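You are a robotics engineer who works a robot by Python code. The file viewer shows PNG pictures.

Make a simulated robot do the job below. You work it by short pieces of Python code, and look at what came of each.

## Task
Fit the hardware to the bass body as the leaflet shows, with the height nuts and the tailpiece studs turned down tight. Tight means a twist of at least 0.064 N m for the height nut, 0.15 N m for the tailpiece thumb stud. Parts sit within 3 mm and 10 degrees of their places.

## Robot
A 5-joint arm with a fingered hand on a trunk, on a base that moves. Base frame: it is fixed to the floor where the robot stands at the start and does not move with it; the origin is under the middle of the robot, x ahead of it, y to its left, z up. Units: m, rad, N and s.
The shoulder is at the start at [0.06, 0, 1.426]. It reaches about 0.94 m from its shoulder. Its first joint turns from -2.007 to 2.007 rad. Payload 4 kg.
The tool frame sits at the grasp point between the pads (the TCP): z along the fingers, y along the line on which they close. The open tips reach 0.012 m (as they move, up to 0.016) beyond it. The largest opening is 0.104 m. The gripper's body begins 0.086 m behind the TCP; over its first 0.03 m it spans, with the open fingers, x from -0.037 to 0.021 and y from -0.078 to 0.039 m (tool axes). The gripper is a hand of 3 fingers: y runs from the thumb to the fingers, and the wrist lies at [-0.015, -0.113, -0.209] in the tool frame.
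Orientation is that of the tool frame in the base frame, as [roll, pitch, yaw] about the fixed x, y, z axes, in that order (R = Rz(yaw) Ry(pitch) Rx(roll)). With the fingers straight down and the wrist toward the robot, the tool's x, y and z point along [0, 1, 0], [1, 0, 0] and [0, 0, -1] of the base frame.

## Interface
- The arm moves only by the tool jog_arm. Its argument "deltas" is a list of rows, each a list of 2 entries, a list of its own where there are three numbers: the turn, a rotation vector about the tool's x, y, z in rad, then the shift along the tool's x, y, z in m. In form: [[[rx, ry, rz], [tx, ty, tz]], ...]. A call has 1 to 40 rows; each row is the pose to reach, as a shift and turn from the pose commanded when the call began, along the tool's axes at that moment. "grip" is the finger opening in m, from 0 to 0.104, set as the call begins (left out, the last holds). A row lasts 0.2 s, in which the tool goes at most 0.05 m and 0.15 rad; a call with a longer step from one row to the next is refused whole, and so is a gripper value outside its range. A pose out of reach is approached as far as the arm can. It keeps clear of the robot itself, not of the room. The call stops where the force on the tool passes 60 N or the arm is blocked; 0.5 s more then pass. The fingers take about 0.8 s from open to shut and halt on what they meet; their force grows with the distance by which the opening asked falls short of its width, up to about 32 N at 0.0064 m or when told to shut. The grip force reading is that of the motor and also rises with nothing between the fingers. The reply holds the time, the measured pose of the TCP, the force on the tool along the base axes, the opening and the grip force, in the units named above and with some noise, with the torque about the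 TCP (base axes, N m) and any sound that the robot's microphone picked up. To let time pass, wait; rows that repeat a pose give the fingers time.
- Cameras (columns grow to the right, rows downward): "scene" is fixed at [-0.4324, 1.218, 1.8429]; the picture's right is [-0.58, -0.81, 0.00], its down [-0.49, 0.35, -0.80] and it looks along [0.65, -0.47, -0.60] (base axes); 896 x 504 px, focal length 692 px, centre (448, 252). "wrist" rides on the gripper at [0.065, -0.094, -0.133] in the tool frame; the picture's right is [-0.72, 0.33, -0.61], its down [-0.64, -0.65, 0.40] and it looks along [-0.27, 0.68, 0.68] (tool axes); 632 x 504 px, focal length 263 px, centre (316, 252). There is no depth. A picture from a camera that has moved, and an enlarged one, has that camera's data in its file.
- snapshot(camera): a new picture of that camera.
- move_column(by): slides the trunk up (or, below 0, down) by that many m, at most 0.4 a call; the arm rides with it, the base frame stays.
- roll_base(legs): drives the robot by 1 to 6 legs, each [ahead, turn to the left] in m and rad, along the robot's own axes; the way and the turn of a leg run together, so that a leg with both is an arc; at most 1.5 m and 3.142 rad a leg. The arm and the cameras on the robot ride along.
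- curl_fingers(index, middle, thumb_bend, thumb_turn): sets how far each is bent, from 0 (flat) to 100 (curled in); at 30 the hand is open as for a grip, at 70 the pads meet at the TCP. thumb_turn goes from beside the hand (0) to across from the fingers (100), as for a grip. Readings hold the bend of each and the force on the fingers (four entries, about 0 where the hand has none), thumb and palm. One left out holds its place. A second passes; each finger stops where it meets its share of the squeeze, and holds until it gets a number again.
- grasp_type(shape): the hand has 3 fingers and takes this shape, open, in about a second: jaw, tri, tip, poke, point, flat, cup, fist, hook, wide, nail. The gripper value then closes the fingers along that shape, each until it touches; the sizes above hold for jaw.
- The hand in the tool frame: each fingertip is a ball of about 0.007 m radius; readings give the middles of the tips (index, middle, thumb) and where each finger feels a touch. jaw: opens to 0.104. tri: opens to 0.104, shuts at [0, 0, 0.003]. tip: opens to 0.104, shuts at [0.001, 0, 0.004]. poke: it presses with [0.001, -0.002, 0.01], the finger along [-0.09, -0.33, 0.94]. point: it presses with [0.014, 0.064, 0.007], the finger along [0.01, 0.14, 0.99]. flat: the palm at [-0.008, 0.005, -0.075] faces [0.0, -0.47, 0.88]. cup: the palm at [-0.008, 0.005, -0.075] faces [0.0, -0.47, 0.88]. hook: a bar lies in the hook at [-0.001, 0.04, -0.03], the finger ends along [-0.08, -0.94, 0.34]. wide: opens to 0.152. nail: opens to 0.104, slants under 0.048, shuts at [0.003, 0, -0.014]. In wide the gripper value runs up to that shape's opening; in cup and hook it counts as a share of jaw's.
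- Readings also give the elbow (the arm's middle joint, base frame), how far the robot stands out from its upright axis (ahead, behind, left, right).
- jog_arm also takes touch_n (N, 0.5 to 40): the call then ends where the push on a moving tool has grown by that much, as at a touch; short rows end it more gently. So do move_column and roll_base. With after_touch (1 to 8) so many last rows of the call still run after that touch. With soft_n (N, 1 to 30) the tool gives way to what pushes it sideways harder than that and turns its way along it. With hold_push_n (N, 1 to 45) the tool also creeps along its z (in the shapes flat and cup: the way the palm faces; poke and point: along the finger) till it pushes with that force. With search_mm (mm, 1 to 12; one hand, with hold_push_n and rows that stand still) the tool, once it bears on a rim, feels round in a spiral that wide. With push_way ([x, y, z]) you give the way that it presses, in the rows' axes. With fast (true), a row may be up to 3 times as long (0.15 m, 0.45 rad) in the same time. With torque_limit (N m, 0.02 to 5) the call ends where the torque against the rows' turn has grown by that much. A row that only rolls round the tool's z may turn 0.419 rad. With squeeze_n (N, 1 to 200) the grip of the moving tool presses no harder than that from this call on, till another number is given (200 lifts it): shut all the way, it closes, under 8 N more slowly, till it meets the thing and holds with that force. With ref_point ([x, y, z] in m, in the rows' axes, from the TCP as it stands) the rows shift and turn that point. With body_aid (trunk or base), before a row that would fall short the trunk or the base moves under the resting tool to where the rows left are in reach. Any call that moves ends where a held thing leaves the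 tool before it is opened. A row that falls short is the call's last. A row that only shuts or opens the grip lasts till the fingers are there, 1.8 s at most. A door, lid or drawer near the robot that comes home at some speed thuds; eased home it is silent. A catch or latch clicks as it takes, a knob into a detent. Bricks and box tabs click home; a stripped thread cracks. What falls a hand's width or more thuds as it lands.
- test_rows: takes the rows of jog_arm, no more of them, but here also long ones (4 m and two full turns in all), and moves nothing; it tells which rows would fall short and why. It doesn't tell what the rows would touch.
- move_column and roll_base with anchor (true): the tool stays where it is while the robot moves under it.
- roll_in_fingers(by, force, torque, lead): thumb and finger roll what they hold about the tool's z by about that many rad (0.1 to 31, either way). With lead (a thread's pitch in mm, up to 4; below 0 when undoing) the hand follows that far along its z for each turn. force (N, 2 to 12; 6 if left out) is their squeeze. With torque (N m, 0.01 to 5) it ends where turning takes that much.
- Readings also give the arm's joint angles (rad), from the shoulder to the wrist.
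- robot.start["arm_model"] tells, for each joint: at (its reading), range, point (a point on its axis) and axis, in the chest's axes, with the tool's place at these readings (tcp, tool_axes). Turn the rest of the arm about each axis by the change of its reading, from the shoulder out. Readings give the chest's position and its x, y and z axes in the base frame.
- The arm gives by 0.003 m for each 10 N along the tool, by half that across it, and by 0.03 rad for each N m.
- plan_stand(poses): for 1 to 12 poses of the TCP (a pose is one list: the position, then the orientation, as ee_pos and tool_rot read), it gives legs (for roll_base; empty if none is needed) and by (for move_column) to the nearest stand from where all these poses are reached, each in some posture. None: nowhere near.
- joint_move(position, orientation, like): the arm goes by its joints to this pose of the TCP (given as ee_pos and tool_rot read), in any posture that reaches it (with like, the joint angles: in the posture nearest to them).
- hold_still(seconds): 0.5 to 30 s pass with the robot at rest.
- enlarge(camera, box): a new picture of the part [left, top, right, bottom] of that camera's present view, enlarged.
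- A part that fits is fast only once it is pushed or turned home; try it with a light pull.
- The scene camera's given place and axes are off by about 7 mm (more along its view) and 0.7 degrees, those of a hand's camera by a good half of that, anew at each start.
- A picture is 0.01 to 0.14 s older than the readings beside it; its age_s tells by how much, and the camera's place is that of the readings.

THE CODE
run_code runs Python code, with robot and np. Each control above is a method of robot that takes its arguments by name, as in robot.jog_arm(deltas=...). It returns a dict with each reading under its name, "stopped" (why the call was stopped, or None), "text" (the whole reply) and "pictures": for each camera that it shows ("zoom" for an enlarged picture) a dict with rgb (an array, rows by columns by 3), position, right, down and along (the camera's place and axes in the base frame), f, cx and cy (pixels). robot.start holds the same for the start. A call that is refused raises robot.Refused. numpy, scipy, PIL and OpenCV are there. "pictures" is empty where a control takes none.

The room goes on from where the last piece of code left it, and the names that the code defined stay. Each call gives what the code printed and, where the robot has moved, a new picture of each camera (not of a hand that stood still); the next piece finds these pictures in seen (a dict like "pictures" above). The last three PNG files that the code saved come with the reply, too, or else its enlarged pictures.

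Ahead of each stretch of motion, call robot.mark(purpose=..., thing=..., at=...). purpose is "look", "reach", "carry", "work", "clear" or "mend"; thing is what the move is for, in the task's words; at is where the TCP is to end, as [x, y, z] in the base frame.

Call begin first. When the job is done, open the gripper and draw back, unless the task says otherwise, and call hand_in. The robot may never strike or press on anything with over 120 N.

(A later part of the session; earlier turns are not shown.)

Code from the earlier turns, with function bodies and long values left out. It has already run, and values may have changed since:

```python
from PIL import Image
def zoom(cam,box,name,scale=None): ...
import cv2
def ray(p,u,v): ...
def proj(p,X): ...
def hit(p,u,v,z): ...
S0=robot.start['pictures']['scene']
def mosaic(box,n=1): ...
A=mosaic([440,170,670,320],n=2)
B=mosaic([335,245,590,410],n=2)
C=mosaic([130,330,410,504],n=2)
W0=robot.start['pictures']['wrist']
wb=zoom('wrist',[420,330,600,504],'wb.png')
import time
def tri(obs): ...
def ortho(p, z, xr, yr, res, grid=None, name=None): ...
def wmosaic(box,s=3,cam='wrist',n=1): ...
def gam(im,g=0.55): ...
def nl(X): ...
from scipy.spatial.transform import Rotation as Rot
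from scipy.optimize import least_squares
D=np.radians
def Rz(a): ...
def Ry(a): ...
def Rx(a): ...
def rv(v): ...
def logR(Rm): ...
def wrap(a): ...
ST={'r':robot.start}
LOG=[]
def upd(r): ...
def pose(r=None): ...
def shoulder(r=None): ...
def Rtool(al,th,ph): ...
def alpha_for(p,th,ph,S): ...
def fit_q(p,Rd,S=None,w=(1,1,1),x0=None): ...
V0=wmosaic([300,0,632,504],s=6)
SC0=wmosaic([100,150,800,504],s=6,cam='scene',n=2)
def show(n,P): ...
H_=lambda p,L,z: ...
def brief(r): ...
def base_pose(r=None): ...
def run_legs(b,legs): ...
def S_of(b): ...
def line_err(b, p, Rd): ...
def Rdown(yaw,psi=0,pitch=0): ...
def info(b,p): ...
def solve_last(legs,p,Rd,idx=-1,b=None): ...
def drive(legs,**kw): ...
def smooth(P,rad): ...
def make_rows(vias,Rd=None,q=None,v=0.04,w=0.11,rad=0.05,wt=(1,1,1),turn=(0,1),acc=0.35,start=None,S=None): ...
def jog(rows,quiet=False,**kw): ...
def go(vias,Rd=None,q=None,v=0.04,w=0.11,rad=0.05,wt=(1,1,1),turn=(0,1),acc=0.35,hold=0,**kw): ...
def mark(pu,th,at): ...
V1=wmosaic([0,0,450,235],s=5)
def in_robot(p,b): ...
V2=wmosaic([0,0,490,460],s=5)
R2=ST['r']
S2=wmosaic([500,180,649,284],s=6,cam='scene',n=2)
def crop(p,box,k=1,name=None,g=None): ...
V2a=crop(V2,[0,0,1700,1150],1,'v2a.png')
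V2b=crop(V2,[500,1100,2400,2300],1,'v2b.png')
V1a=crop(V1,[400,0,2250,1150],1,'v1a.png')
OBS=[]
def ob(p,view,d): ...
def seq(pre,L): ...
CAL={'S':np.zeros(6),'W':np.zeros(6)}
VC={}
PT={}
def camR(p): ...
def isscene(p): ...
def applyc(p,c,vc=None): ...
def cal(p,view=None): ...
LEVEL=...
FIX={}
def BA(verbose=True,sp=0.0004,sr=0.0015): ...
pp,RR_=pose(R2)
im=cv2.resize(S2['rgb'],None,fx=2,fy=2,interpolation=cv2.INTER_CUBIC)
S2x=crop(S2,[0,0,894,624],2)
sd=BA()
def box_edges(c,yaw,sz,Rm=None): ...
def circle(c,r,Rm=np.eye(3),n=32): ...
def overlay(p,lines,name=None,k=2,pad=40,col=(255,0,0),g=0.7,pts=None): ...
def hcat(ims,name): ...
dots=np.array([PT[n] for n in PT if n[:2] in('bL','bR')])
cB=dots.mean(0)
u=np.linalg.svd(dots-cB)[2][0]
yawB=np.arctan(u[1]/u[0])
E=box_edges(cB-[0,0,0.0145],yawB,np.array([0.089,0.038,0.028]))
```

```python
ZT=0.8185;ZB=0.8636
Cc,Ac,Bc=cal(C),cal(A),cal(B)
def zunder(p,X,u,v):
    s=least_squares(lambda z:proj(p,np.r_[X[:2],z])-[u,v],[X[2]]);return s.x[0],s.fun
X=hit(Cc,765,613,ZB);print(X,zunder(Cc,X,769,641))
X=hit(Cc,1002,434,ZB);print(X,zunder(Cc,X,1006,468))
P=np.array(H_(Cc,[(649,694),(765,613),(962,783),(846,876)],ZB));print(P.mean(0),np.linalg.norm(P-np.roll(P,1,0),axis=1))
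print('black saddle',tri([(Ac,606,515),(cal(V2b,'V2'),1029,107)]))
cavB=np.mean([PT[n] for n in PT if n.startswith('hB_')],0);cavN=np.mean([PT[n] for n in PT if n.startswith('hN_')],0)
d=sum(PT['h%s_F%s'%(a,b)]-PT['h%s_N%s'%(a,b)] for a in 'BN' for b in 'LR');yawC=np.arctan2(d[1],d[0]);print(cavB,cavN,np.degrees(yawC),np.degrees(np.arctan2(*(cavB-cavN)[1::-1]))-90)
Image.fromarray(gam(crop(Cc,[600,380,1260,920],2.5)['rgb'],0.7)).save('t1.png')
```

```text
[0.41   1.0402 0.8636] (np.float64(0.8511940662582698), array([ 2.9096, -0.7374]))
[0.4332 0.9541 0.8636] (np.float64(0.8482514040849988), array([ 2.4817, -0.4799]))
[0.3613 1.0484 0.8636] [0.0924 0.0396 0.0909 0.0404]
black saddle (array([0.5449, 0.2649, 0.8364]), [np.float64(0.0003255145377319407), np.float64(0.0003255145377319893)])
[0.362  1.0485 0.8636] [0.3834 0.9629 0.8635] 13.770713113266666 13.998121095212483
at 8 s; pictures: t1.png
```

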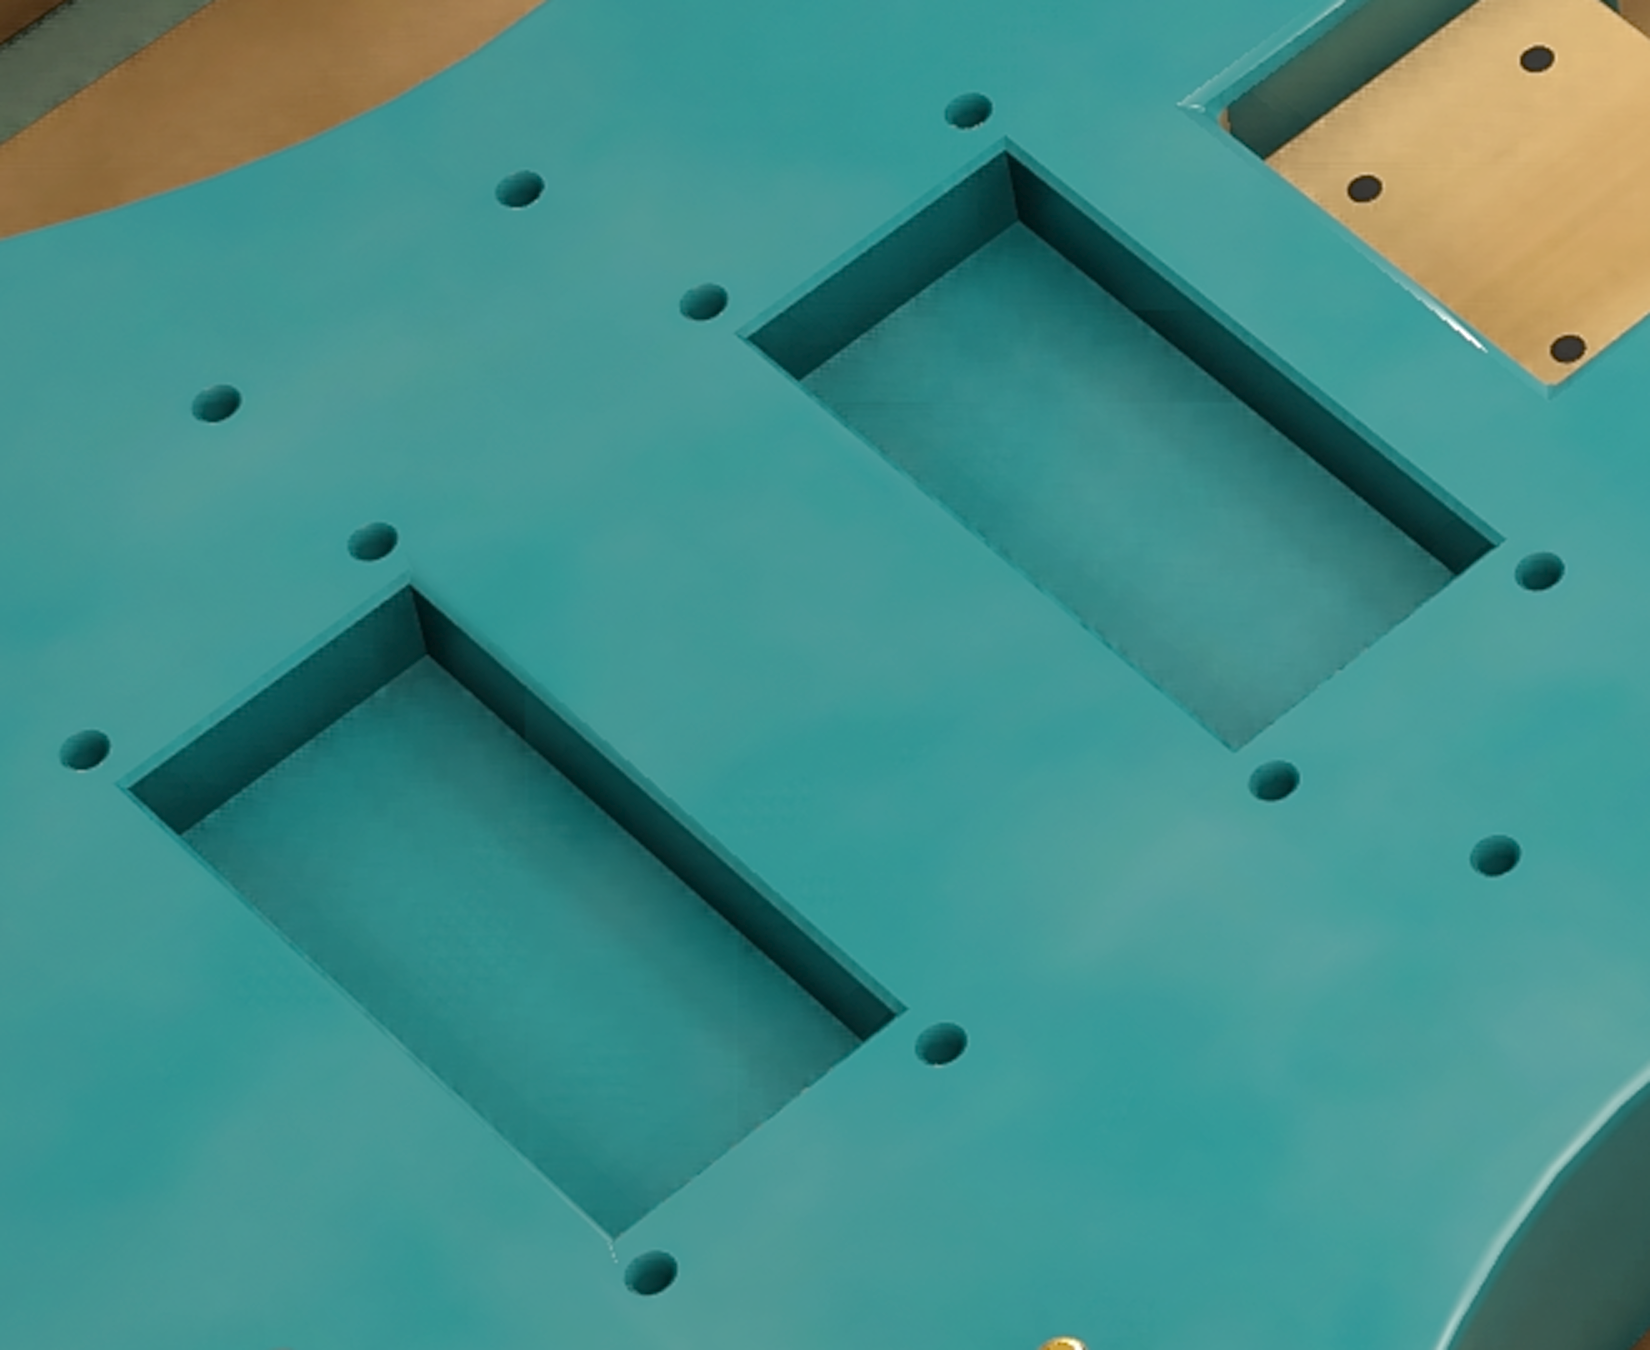

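```python
be=D(13.85);Nv=np.array([np.cos(be),np.sin(be)]);Lv=np.array([-np.sin(be),np.cos(be)])
tg=np.array([cB[0]+0.0005,cB[1]+0.001,0.8453])
mark('reach','black pickup',tg)
r=go([tg+[0,0,0.04],tg],Rd=Rdown(yawB),wt=(1,1,5),v=0.025,rad=0.03,hold=1)
print(r['fingertips'],r['joint angles'])
```

```text
orient residual deg [-0.3542  0.0007 -0.0099]
t 9.4 p [0.465  0.2627 0.8468] yawY 0.53 zaxis [ 0.0076 -0.0059 -1.    ] F [0.3, 0.5, -0.1] T [-0.02, -0.01, -0.03] gap 0.1036 gf 0.1 ff [0.0, 0.0, 0.0, 0.0, 0.0, 0.0] | joints allow a turn about the tool's z of: [0.0, 0.0]
  rows 7 err mm [ 1.1628 -0.3344  1.5   ]
[[0.0059, 0.058, 0.0025], [-0.0114, 0.0585, 0.0042], [0.0003, -0.0597, 0.002]] [-1.358, 1.543, 0.0, 1.419, 0.0, -0.471, -0.01]
at 9 s; pictures: scene, wrist
```

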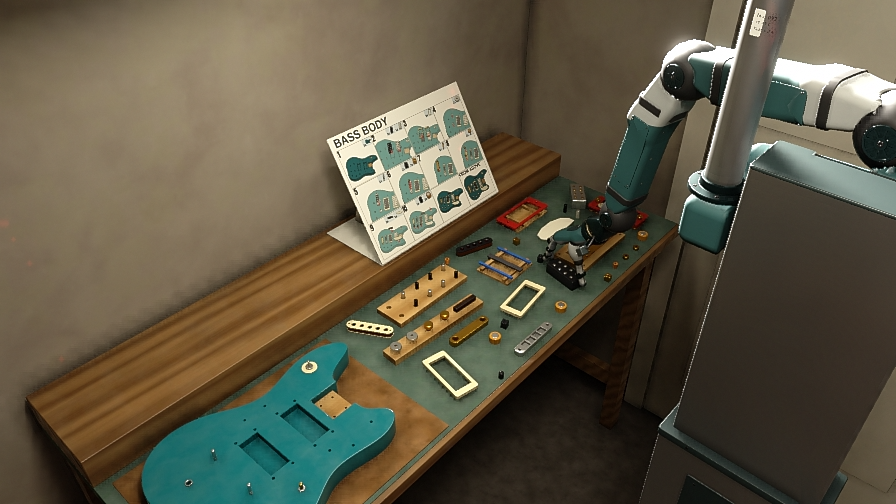

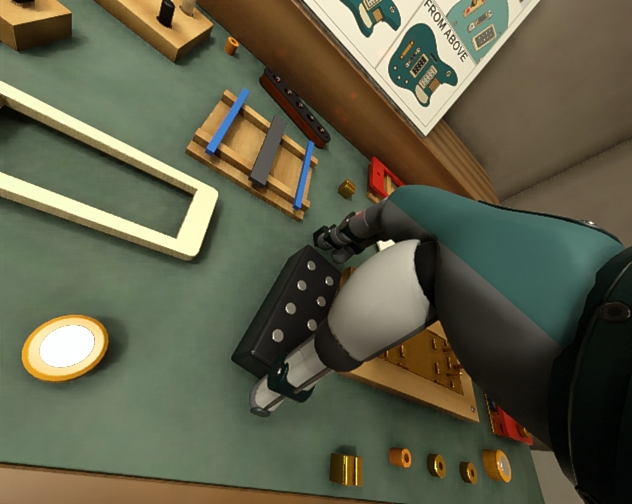

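```python
def relcam(p,r):
    pp,Rm=pose(r);return Rm.T@(np.array(p['position'])-pp),Rm.T@camR(p)
c0=relcam(W0,robot.start);print(c0)
print(relcam(R2['pictures']['wrist'],R2));print(relcam(V2,R2))
print(relcam(ST['r']['pictures']['wrist'],ST['r']))
for i in range(4):
    p=robot.snapshot(camera='wrist')['pictures']['wrist'];print(p['position'],p['along'],p['age_s'])
print(ST['r']['pictures']['wrist']['position'],ST['r']['pictures']['wrist']['along'])
```

```text
(array([ 0.0639, -0.0951, -0.1316]), array([[-0.7202, -0.6397, -0.2685],
       [ 0.3256, -0.6534,  0.6834],
       [-0.6127,  0.4048,  0.6788]]))
Traceback (most recent call last):
  File "code22", line 5, in <module>
    print(relcam(R2['pictures']['wrist'],R2));print(relcam(V2,R2))
                 ~~~~~~~~~~~~~~^^^^^^^^^
KeyError: 'wrist'
at 9 s; pictures: none, as the robot has not moved
```

```python
print(relcam(V2,R2));print(relcam(V1,LOG[0]))
print(relcam(seen['wrist'],ST['r']))
for i in range(4):
    p=robot.snapshot(camera='wrist')['pictures']['wrist'];print(p['position'],p['along'],p['age_s'])
print(seen['wrist']['position'],seen['wrist']['along'])
r=robot.test_rows(deltas=[[[0,0,0],[0,0,0]]]);print(r)
```

```text
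(array([ 0.0643, -0.0936, -0.1335]), array([[-0.7189, -0.6408, -0.2692],
       [ 0.3256, -0.6527,  0.6841],
       [-0.6141,  0.4042,  0.6779]]))
(array([ 0.0656, -0.0936, -0.1326]), array([[-0.7198, -0.6407, -0.2674],
       [ 0.3263, -0.6521,  0.6843],
       [-0.6128,  0.4053,  0.6784]]))
(array([ 0.0646, -0.0952, -0.1345]), array([[-0.719 , -0.641 , -0.2686],
       [ 0.3264, -0.6527,  0.6837],
       [-0.6136,  0.4039,  0.6785]]))
[0.3682 0.3272 0.9802] [ 0.6913 -0.2663 -0.6717] 0.101
[0.3682 0.3272 0.9802] [ 0.6913 -0.2663 -0.6717] 0.101
[0.3682 0.3272 0.9802] [ 0.6913 -0.2663 -0.6717] 0.101
[0.3682 0.3272 0.9802] [ 0.6913 -0.2663 -0.6717] 0.101
[0.3682 0.3272 0.9802] [ 0.6913 -0.2663 -0.6717]
{'stopped': None, 'text': 'every row is in reach\nfingertips at the last pose, as now bent (base frame): [[0.524, 0.269, 0.845], [0.525, 0.252, 0.844], [0.407, 0.262, 0.846]]', 'every row is in reach': '', 'fingertips at the last pose, as now bent (base frame)': [[0.524, 0.269, 0.845], [0.525, 0.252, 0.844], [0.407, 0.262, 0.846]], 'pictures': {}}
at 9 s; pictures: scene, wrist
```

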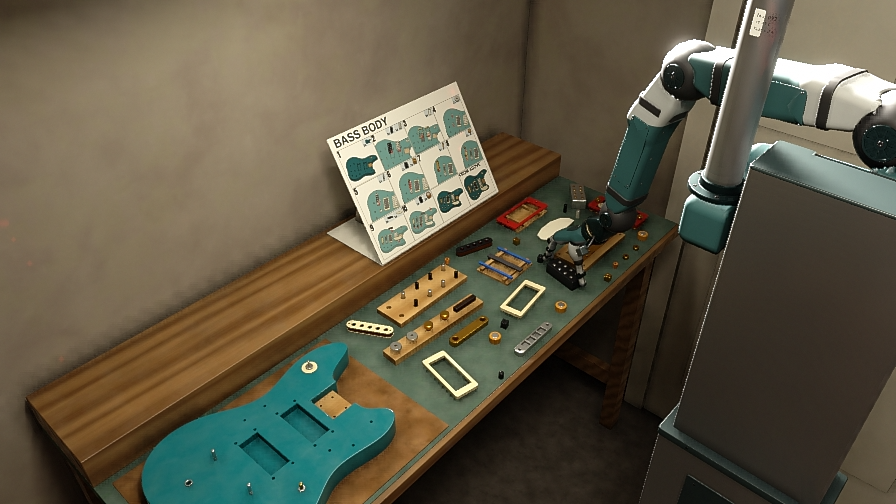

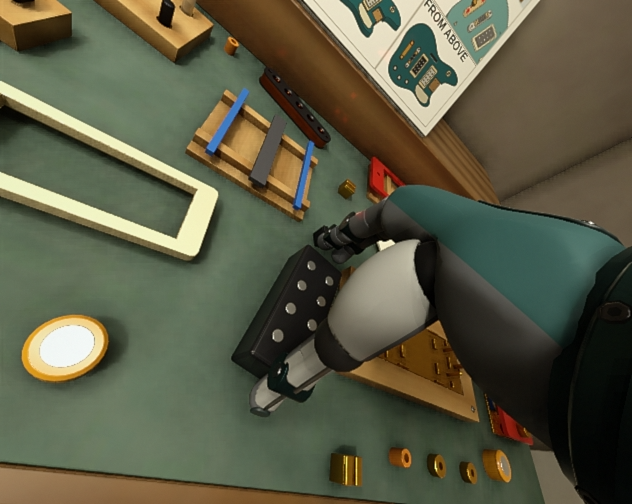

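```python
MP=np.array([0.0648,-0.0943,-0.1330])
MR=Rot.from_matrix([relcam(W0,robot.start)[1],relcam(V2,R2)[1],relcam(V1,LOG[0])[1],relcam(seen['wrist'],ST['r'])[1]]).mean().as_matrix()
def tool_of(p):
    Rm=camR(p)@MR.T;return np.array(p['position'])-Rm@MP,Rm
rpose=pose
def pose(r=None):
    if r is not None: return rpose(r)
    if ST.get('tp_for') is not ST['r']:
        w=robot.snapshot(camera='wrist')['pictures']['wrist'];ST['w']=w;ST['tp']=tool_of(w);ST['tp_for']=ST['r']
    return ST['tp'][0].copy(),ST['tp'][1].copy()
def rpose(r): return np.array(r['ee_pos']),Rot.from_euler('xyz',r['tool_rot']).as_matrix()
def brief(r):
    p,Rm=pose() if r is ST['r'] else rpose(r)
    yaw=np.degrees(np.arctan2(Rm[1,1],Rm[0,1]))
    s='t %.1f p %s yawY %.2f z %s F %s T %s gap %.4f gf %.1f ff %s'%(r['t'],p,yaw,Rm[:2,2],r['contact_force'],r['torque'],r['finger_gap'],r['grip_force'],r['finger forces'])
    if r.get('stopped'): s+=' STOPPED: '+str(r['stopped'])
    known=('t:','ee_pos','tool_rot','contact_force','torque:','finger_gap','grip_force','shape','bend','finger forces','fingertips:','joint angles','elbow','trunk travel','robot x','stands out','chest ','joints allow')
    ex=[l for l in r['text'].split('\n') if l.strip() and not l.startswith(known)]
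    print(s,'|',' / '.join(ex))
for v in (W0,V1,V2,seen['wrist']): t_=tool_of(v);print(t_[0],t_[1][:,2])
pp,RR_=tool_of(V2)
for n,tp in zip(('ti','tm','tt'),R2['fingertips']): FIX[n]=(pp+RR_@np.array(tp),0.0006)
V3=wmosaic([10,30,520,495],s=4)
V3a=crop(V3,[0,0,2040,1860],1,'v3.png')
```

```text
[0.1423 0.2617 0.8805] [-0.0056  0.0012 -1.    ]
[0.1842 0.2219 0.881 ] [ 0.0006  0.0058 -1.    ]
[0.4276 0.2665 0.9138] [-0.0073  0.005  -1.    ]
[0.4641 0.2624 0.8483] [ 0.0073 -0.0065 -1.    ]
at 9 s; pictures: none, as the robot has not moved
```

```python
def ftips(rows):
    r=robot.test_rows(deltas=rows);return np.array(r['fingertips at the last pose, as now bent (base frame)']),r['text']
t=time.time()
for sh in ([0,0,0],[0.2,0,0],[0,-0.2,0],[0,0,-0.2],[0,0,2.0]):
    print(ftips([[[0,0,0],sh]]))
print(time.time()-t)
pp,RR_=pose();print(pp+np.array(ST['r']['fingertips'])@RR_.T)
```

```text
(array([[0.524, 0.269, 0.845],
       [0.525, 0.252, 0.844],
       [0.407, 0.262, 0.846]]), 'every row is in reach\nfingertips at the last pose, as now bent (base frame): [[0.524, 0.269, 0.845], [0.525, 0.252, 0.844], [0.407, 0.262, 0.846]]')
(array([[0.522, 0.469, 0.844],
       [0.523, 0.452, 0.843],
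       [0.405, 0.462, 0.844]]), "would fall short: row 1 (row 1: the arm can't take that pose from this posture; short by 0.177 m and 0.017 rad; no clear posture reaches the last pose from here; it does with the base -0.2 m ahead and 0.0 to the left; it does with the tool turned by [0.192, 0.192, 0.0] rad about the base axes; with body_aid the robot looks for a place from which the rows are in reach)\nfingertips at the last pose, as now bent (base frame): [[0.522, 0.469, 0.844], [0.523, 0.452, 0.843], [0.405, 0.462, 0.844]]")
(array([[0.324, 0.268, 0.844],
       [0.325, 0.251, 0.843],
       [0.207, 0.26 , 0.844]]), 'every row is in reach\nfingertips at the last pose, as now bent (base frame): [[0.324, 0.268, 0.844], [0.325, 0.251, 0.843], [0.207, 0.26, 0.844]]')
(array([[0.522, 0.27 , 1.045],
       [0.523, 0.253, 1.044],
       [0.405, 0.263, 1.045]]), 'every row is in reach\nfingertips at the last pose, as now bent (base frame): [[0.522, 0.27, 1.045], [0.523, 0.253, 1.044], [0.405, 0.263, 1.045]]')
Traceback (most recent call last):
  File "code25", line 6, in <module>
    print(ftips([[[0,0,0],sh]]))
          ~~~~~^^^^^^^^^^^^^^^^
  File "code25", line 3, in ftips
    r=robot.test_rows(deltas=rows);return np.array(r['fingertips at the last pose, as now bent (base frame)']),r['text']
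Refused: 2.0 is not a number from -1.5 to 1.5
at 9 s; pictures: scene, wrist
```

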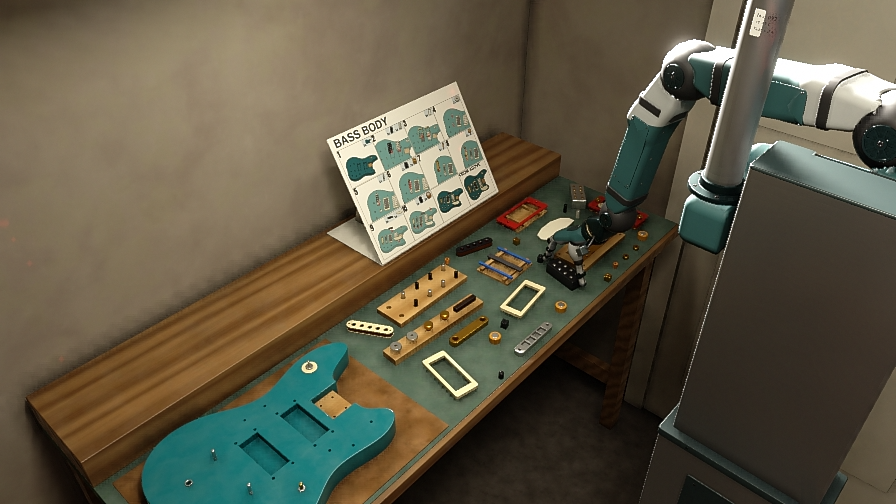

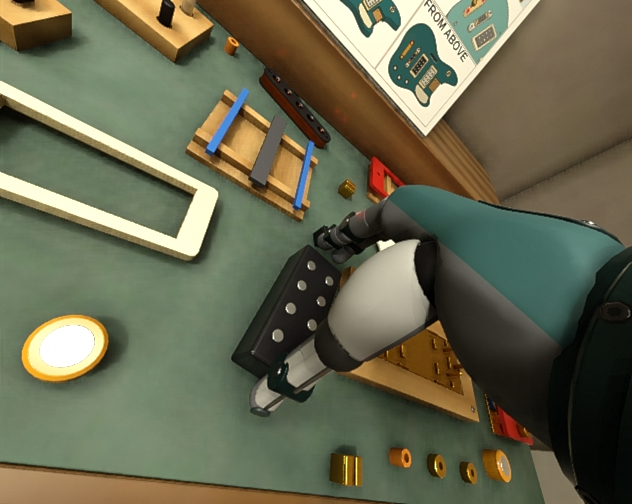

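```python
def cmd_sync():
    T=np.array(ST['r']['fingertips']);Ls=[];Ws=[]
    for sh in ([0.0003,-0.2003,-0.1],[0.8,0.0007,0],[-0.8004,0,0.0004],[0,0.0002,-0.9]):
        Ws.append(ftips([[[0,0,0],sh]])[0]);Ls.append(T+sh)
    Lm,Wm=np.vstack(Ls),np.vstack(Ws)
    Rm=Rot.align_vectors(Wm-Wm.mean(0),Lm-Lm.mean(0))[0].as_matrix()
    ST['cmd']=(Wm.mean(0)-Rm@Lm.mean(0),Rm);ST['cmd_for']=ST['r']
    return ST['cmd']
def cmd():
    if ST.get('cmd_for') is not ST['r']: cmd_sync()
    return ST['cmd'][0].copy(),ST['cmd'][1].copy()
def jog(rows,quiet=False,**kw):
    c=ST['cmd'] if ST.get('cmd_for') is ST['r'] else None
    r=upd(robot.jog_arm(deltas=rows,**kw))
    if c is not None and not r.get('stopped') and not(set(kw)-{'grip','squeeze_n'}) and 'short' not in r['text']:
        ST['cmd']=(c[0]+c[1]@np.array(rows[-1][1]),c[1]@rv(rows[-1][0]));ST['cmd_for']=r
    if not quiet: brief(r)
    return r
def make_rows(vias,Rd=None,q=None,v=0.04,w=0.11,rad=0.05,wt=(1,1,1),turn=(0,1),acc=0.35,start=None,S=None):
    p0,Rc=start or cmd();S=shoulder() if S is None else S
    q0,_=fit_q(p0,Rc,S)
    if q is None:
        if Rd is None: q=q0
        else:
            q,e=fit_q(vias[-1],Rd,S,wt)
            if np.abs(e).max()>0.004: print('  orient residual deg',np.degrees(e))
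    q=np.array(q)
    C_,s=smooth([p0]+list(vias),rad)
    U=np.linspace(0,1,241)
    Ps=np.stack([np.interp(U*s[-1],s,C_[:,i]) for i in range(3)],1)
    k=np.clip((U-turn[0])/(turn[1]-turn[0]),0,1);k=k*k*(3-2*k)*0.5+k*0.5
    Qs=q0+(q-q0)*k[:,None]
    Rs=[Rtool(alpha_for(P,a,b,S),a,b) for P,(a,b) in zip(Ps,Qs)]
    dt=[max(np.linalg.norm(Ps[i+1]-Ps[i])/v,np.linalg.norm(logR(Rs[i].T@Rs[i+1]))/w,1e-9) for i in range(len(U)-1)]
    T=np.r_[0,np.cumsum(dt)]
    n=1
    while True:
        sp=np.minimum(1,np.minimum(np.arange(1,n+1),np.arange(n,0,-1))*acc)
        if sp.sum()>=T[-1] or n>=60: break
        n+=1
    tt=np.cumsum(sp)/sp.sum()*T[-1]
    rows=[]
    for t in tt:
        u=np.interp(t,T,U);P=np.array([np.interp(u,U,Ps[:,i]) for i in range(3)]);a,b=[np.interp(u,U,Qs[:,i]) for i in range(2)]
        Rr=Rtool(alpha_for(P,a,b,S),a,b)
        rows.append([logR(Rc.T@Rr).tolist(),(Rc.T@(P-p0)).tolist()])
    return rows
def lag(): 
    c=cmd();p=pose();return p[0]-c[0],logR(p[1]@c[1].T)
def go(vias,Rd=None,q=None,v=0.04,w=0.11,rad=0.05,wt=(1,1,5),turn=(0,1),acc=0.35,hold=0,**kw):
    rows=make_rows(vias,Rd,q,v,w,rad,wt,turn,acc)
    rows+= [rows[-1]]*hold
    r=jog(rows,**kw);print('  rows',len(rows),'err mm',np.round((pose()[0]-np.array(vias[-1]))*1000,2));return r
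t=time.time();print(cmd_sync(),time.time()-t,lag())
tg=np.array([0.4650,0.2632,0.8453])
rows=make_rows([tg],Rd=Rdown(yawB),wt=(1,1,5));print(rows)
r=jog(rows*5,grip=0.0,squeeze_n=15)
print(r['text'])
```

```text
(array([0.4661, 0.2627, 0.8477]), array([[-0.0092,  0.9999,  0.0076],
       [ 0.9999,  0.0093, -0.0052],
       [-0.0053,  0.0076, -1.    ]])) 1.8527030944824219 (array([-0.002 , -0.0003,  0.0007]), array([-0.0013,  0.0003,  0.0003]))
  orient residual deg [-0.3354  0.0005 -0.0094]
[[[0.0076207836546399, -0.0005401160199937408, 0.001038555799538871], [0.00047345466722378707, -0.0011237877860286107, 0.002340600142080761]]]
t 10.8 p [0.4645 0.2621 0.8462] yawY 0.52 z [ 0.0077 -0.0056] F [0.0, 0.9, 0.3] T [0.04, -0.05, -0.04] gap 0.0863 gf 14.8 ff [9.7, 4.7, 0.1, 0.0, 14.0, 0.0] | mean force: [-0.11, 0.13, 0.07] / touch: [[0.0063, 0.0437, 0.0035], [-0.0112, 0.0439, 0.0038], [-0.0003, -0.0458, -0.001]]
t: 10.8
ee_pos: [0.466, 0.2629, 0.8457]
tool_rot: [3.134, 0.006, 1.58]
contact_force: [0.0, 0.9, 0.3]
mean force: [-0.11, 0.13, 0.07]
torque: [0.04, -0.05, -0.04]
finger_gap: 0.0863
grip_force: 14.8
shape: jaw
bend: [38.0, 38.0, 36.0, 98.0]
finger forces: [9.7, 4.7, 0.1, 0.0, 14.0, 0.0]
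fingertips: [[0.0056, 0.0483, 0.0041], [-0.0108, 0.0487, 0.0041], [-0.0003, -0.0509, 0.0022]]
touch: [[0.0063, 0.0437, 0.0035], [-0.0112, 0.0439, 0.0038], [-0.0003, -0.0458, -0.001]]
joint angles: [-1.358, 1.548, 0.0, 1.415, 0.0, -0.475, -0.009]
elbow: [0.2488, 0.2462, 1.3974]
joints allow a turn about the tool's z of: [0.0, 0.0]
trunk travel left (down, up): [-0.939, 0.051]
robot x, y, heading: [-0.1019, 0.3034, -1.356]
stands out: [0.286, 0.286, 0.617, 0.326]
chest position: [-0.1023, 0.3069, 1.4258]
chest axes: [[0.2127, -0.9771, 0.0], [0.9771, 0.2127, -0.0003], [0.0003, 0.0001, 1.0]]
at 11 s; pictures: scene, wrist
```

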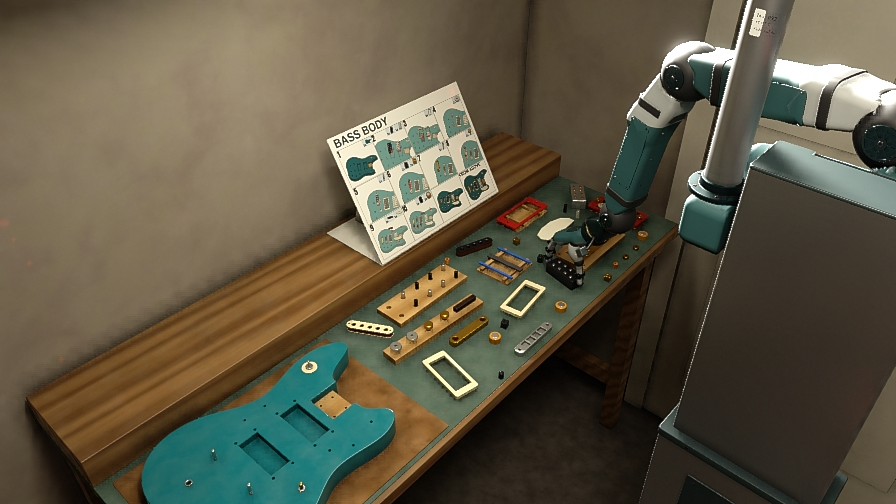

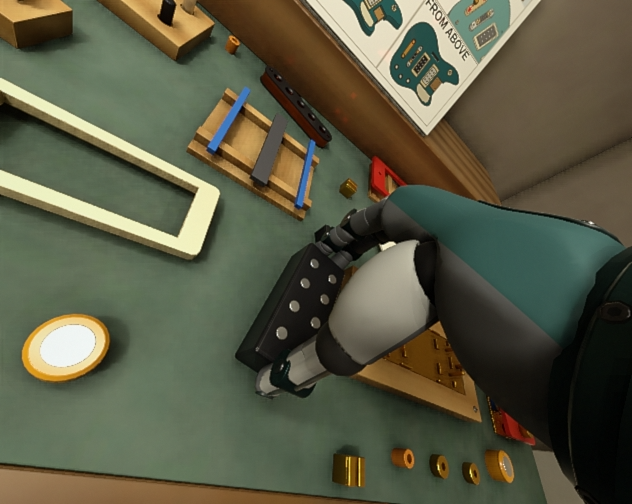

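```python
def zs(X,size=0.12,cam='scene',n=1,s=6):
    # sharp picture round world point X
    base=S0 if cam=='scene' else (pose(),ST['w'])[1]
    c=cal(base);u,v=proj(c,X);dist=(np.asarray(X)-c['position'])@c['along'];h=size/2*base['f']/dist
    Hh,Ww=base['rgb'].shape[:2]
    return wmosaic([max(0,int(u-h)),max(0,int(v-h*0.8)),min(Ww,int(u+h)),min(Hh,int(v+h*0.8))],s=s,cam=cam,n=n)
pp,RR_=pose()
a=zs(pp,0.16);b=zs(pp,0.14,'wrist',s=4)
hcat([gam(crop(a,[0,0,9999,9999],2)['rgb'],0.7),gam(b['rgb'],0.7)],'t2.png')
```

```text
at 11 s; pictures: t2.png
```

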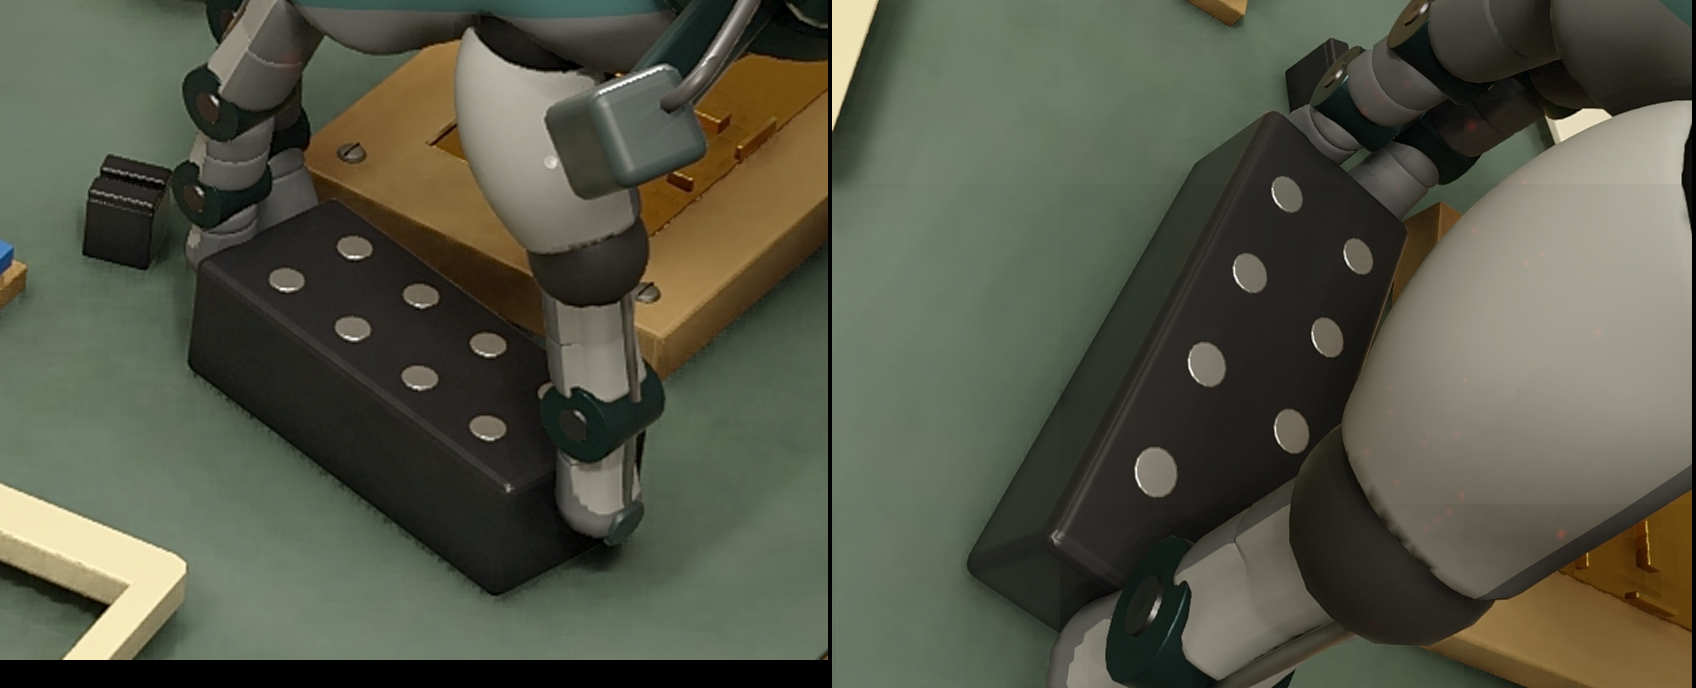

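```python
def carry_target(legs,P,Rd):
    # pose, in the present stand, that becomes (P,Rd) after the legs
    b0=base_pose();b1=run_legs(b0,legs);Q=Rz(b0[2]-b1[2])
    return np.r_[b0[:2],0]+Q@(np.asarray(P)-np.r_[b1[:2],0]),Q@Rd
PLs=np.array([cavB[0],cavB[1],0.925]);Rp=Rdown(be)
legs=solve_last([[-0.6,0]],PLs,Rp)
Pc,Rc=carry_target(legs,PLs,Rp);print(Pc)
mark('carry','black pickup',[cavB[0],cavB[1],0.877])
p0,_=cmd()
r=go([p0+[0,0,0.07],Pc],Rd=Rc,v=0.03,rad=0.06,acc=0.25)
print(r['fingertips'])
```

```text
legs [[-0.654, 0.0]] err [0.]
base nl [-0.0079  0.9763] head -91.6 r 0.612 q1 93.0
[0.5012 0.4094 0.925 ]
t 13.3 p [0.5018 0.4091 0.9256] yawY 14.08 z [-0.0021 -0.0008] F [-0.2, 0.8, -1.5] T [0.0, 0.01, -0.03] gap 0.0863 gf 14.8 ff [9.4, 4.9, 0.0, 0.0, 14.2, 0.0] | touch: [[0.0063, 0.0442, 0.003], [-0.0114, 0.0441, 0.0044], [0.0001, -0.0462, -0.0011]]
  rows 10 err mm [ 0.59 -0.29  0.61]
[[0.0056, 0.0483, 0.0041], [-0.0108, 0.0487, 0.0041], [0.0002, -0.0525, 0.0029]]
at 13 s; pictures: scene, wrist
```

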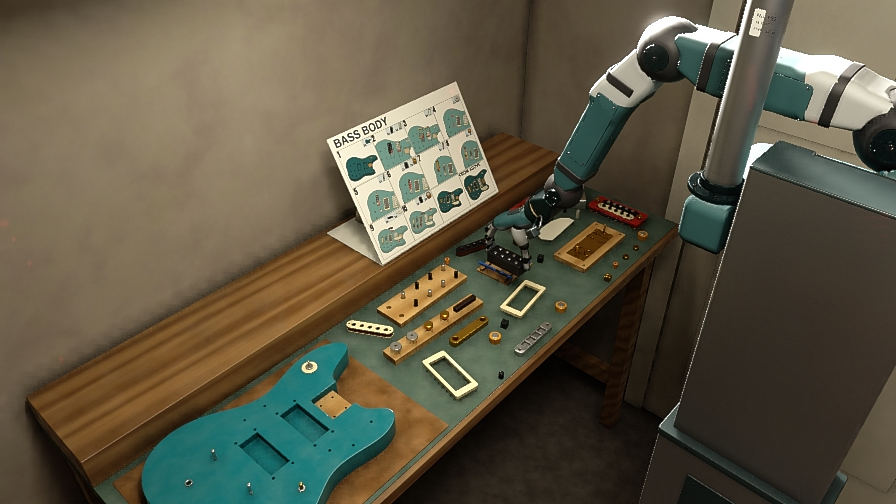

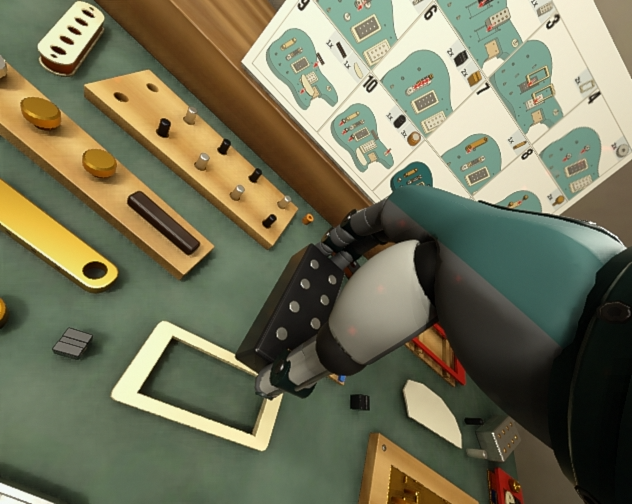

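```python
V4=wmosaic([0,0,632,504],s=5)
S4=zs(pose()[0],0.16,n=2)
crop(V4,[1200,0,3160,1150],1,'t1.png')
V4a=crop(V4,[0,0,1800,1500],1,'t2.png')
V4b=crop(V4,[200,1200,2700,2520],0.8,'t3.png')
```

```text
at 13 s; pictures: t1.png, t2.png, t3.png
```

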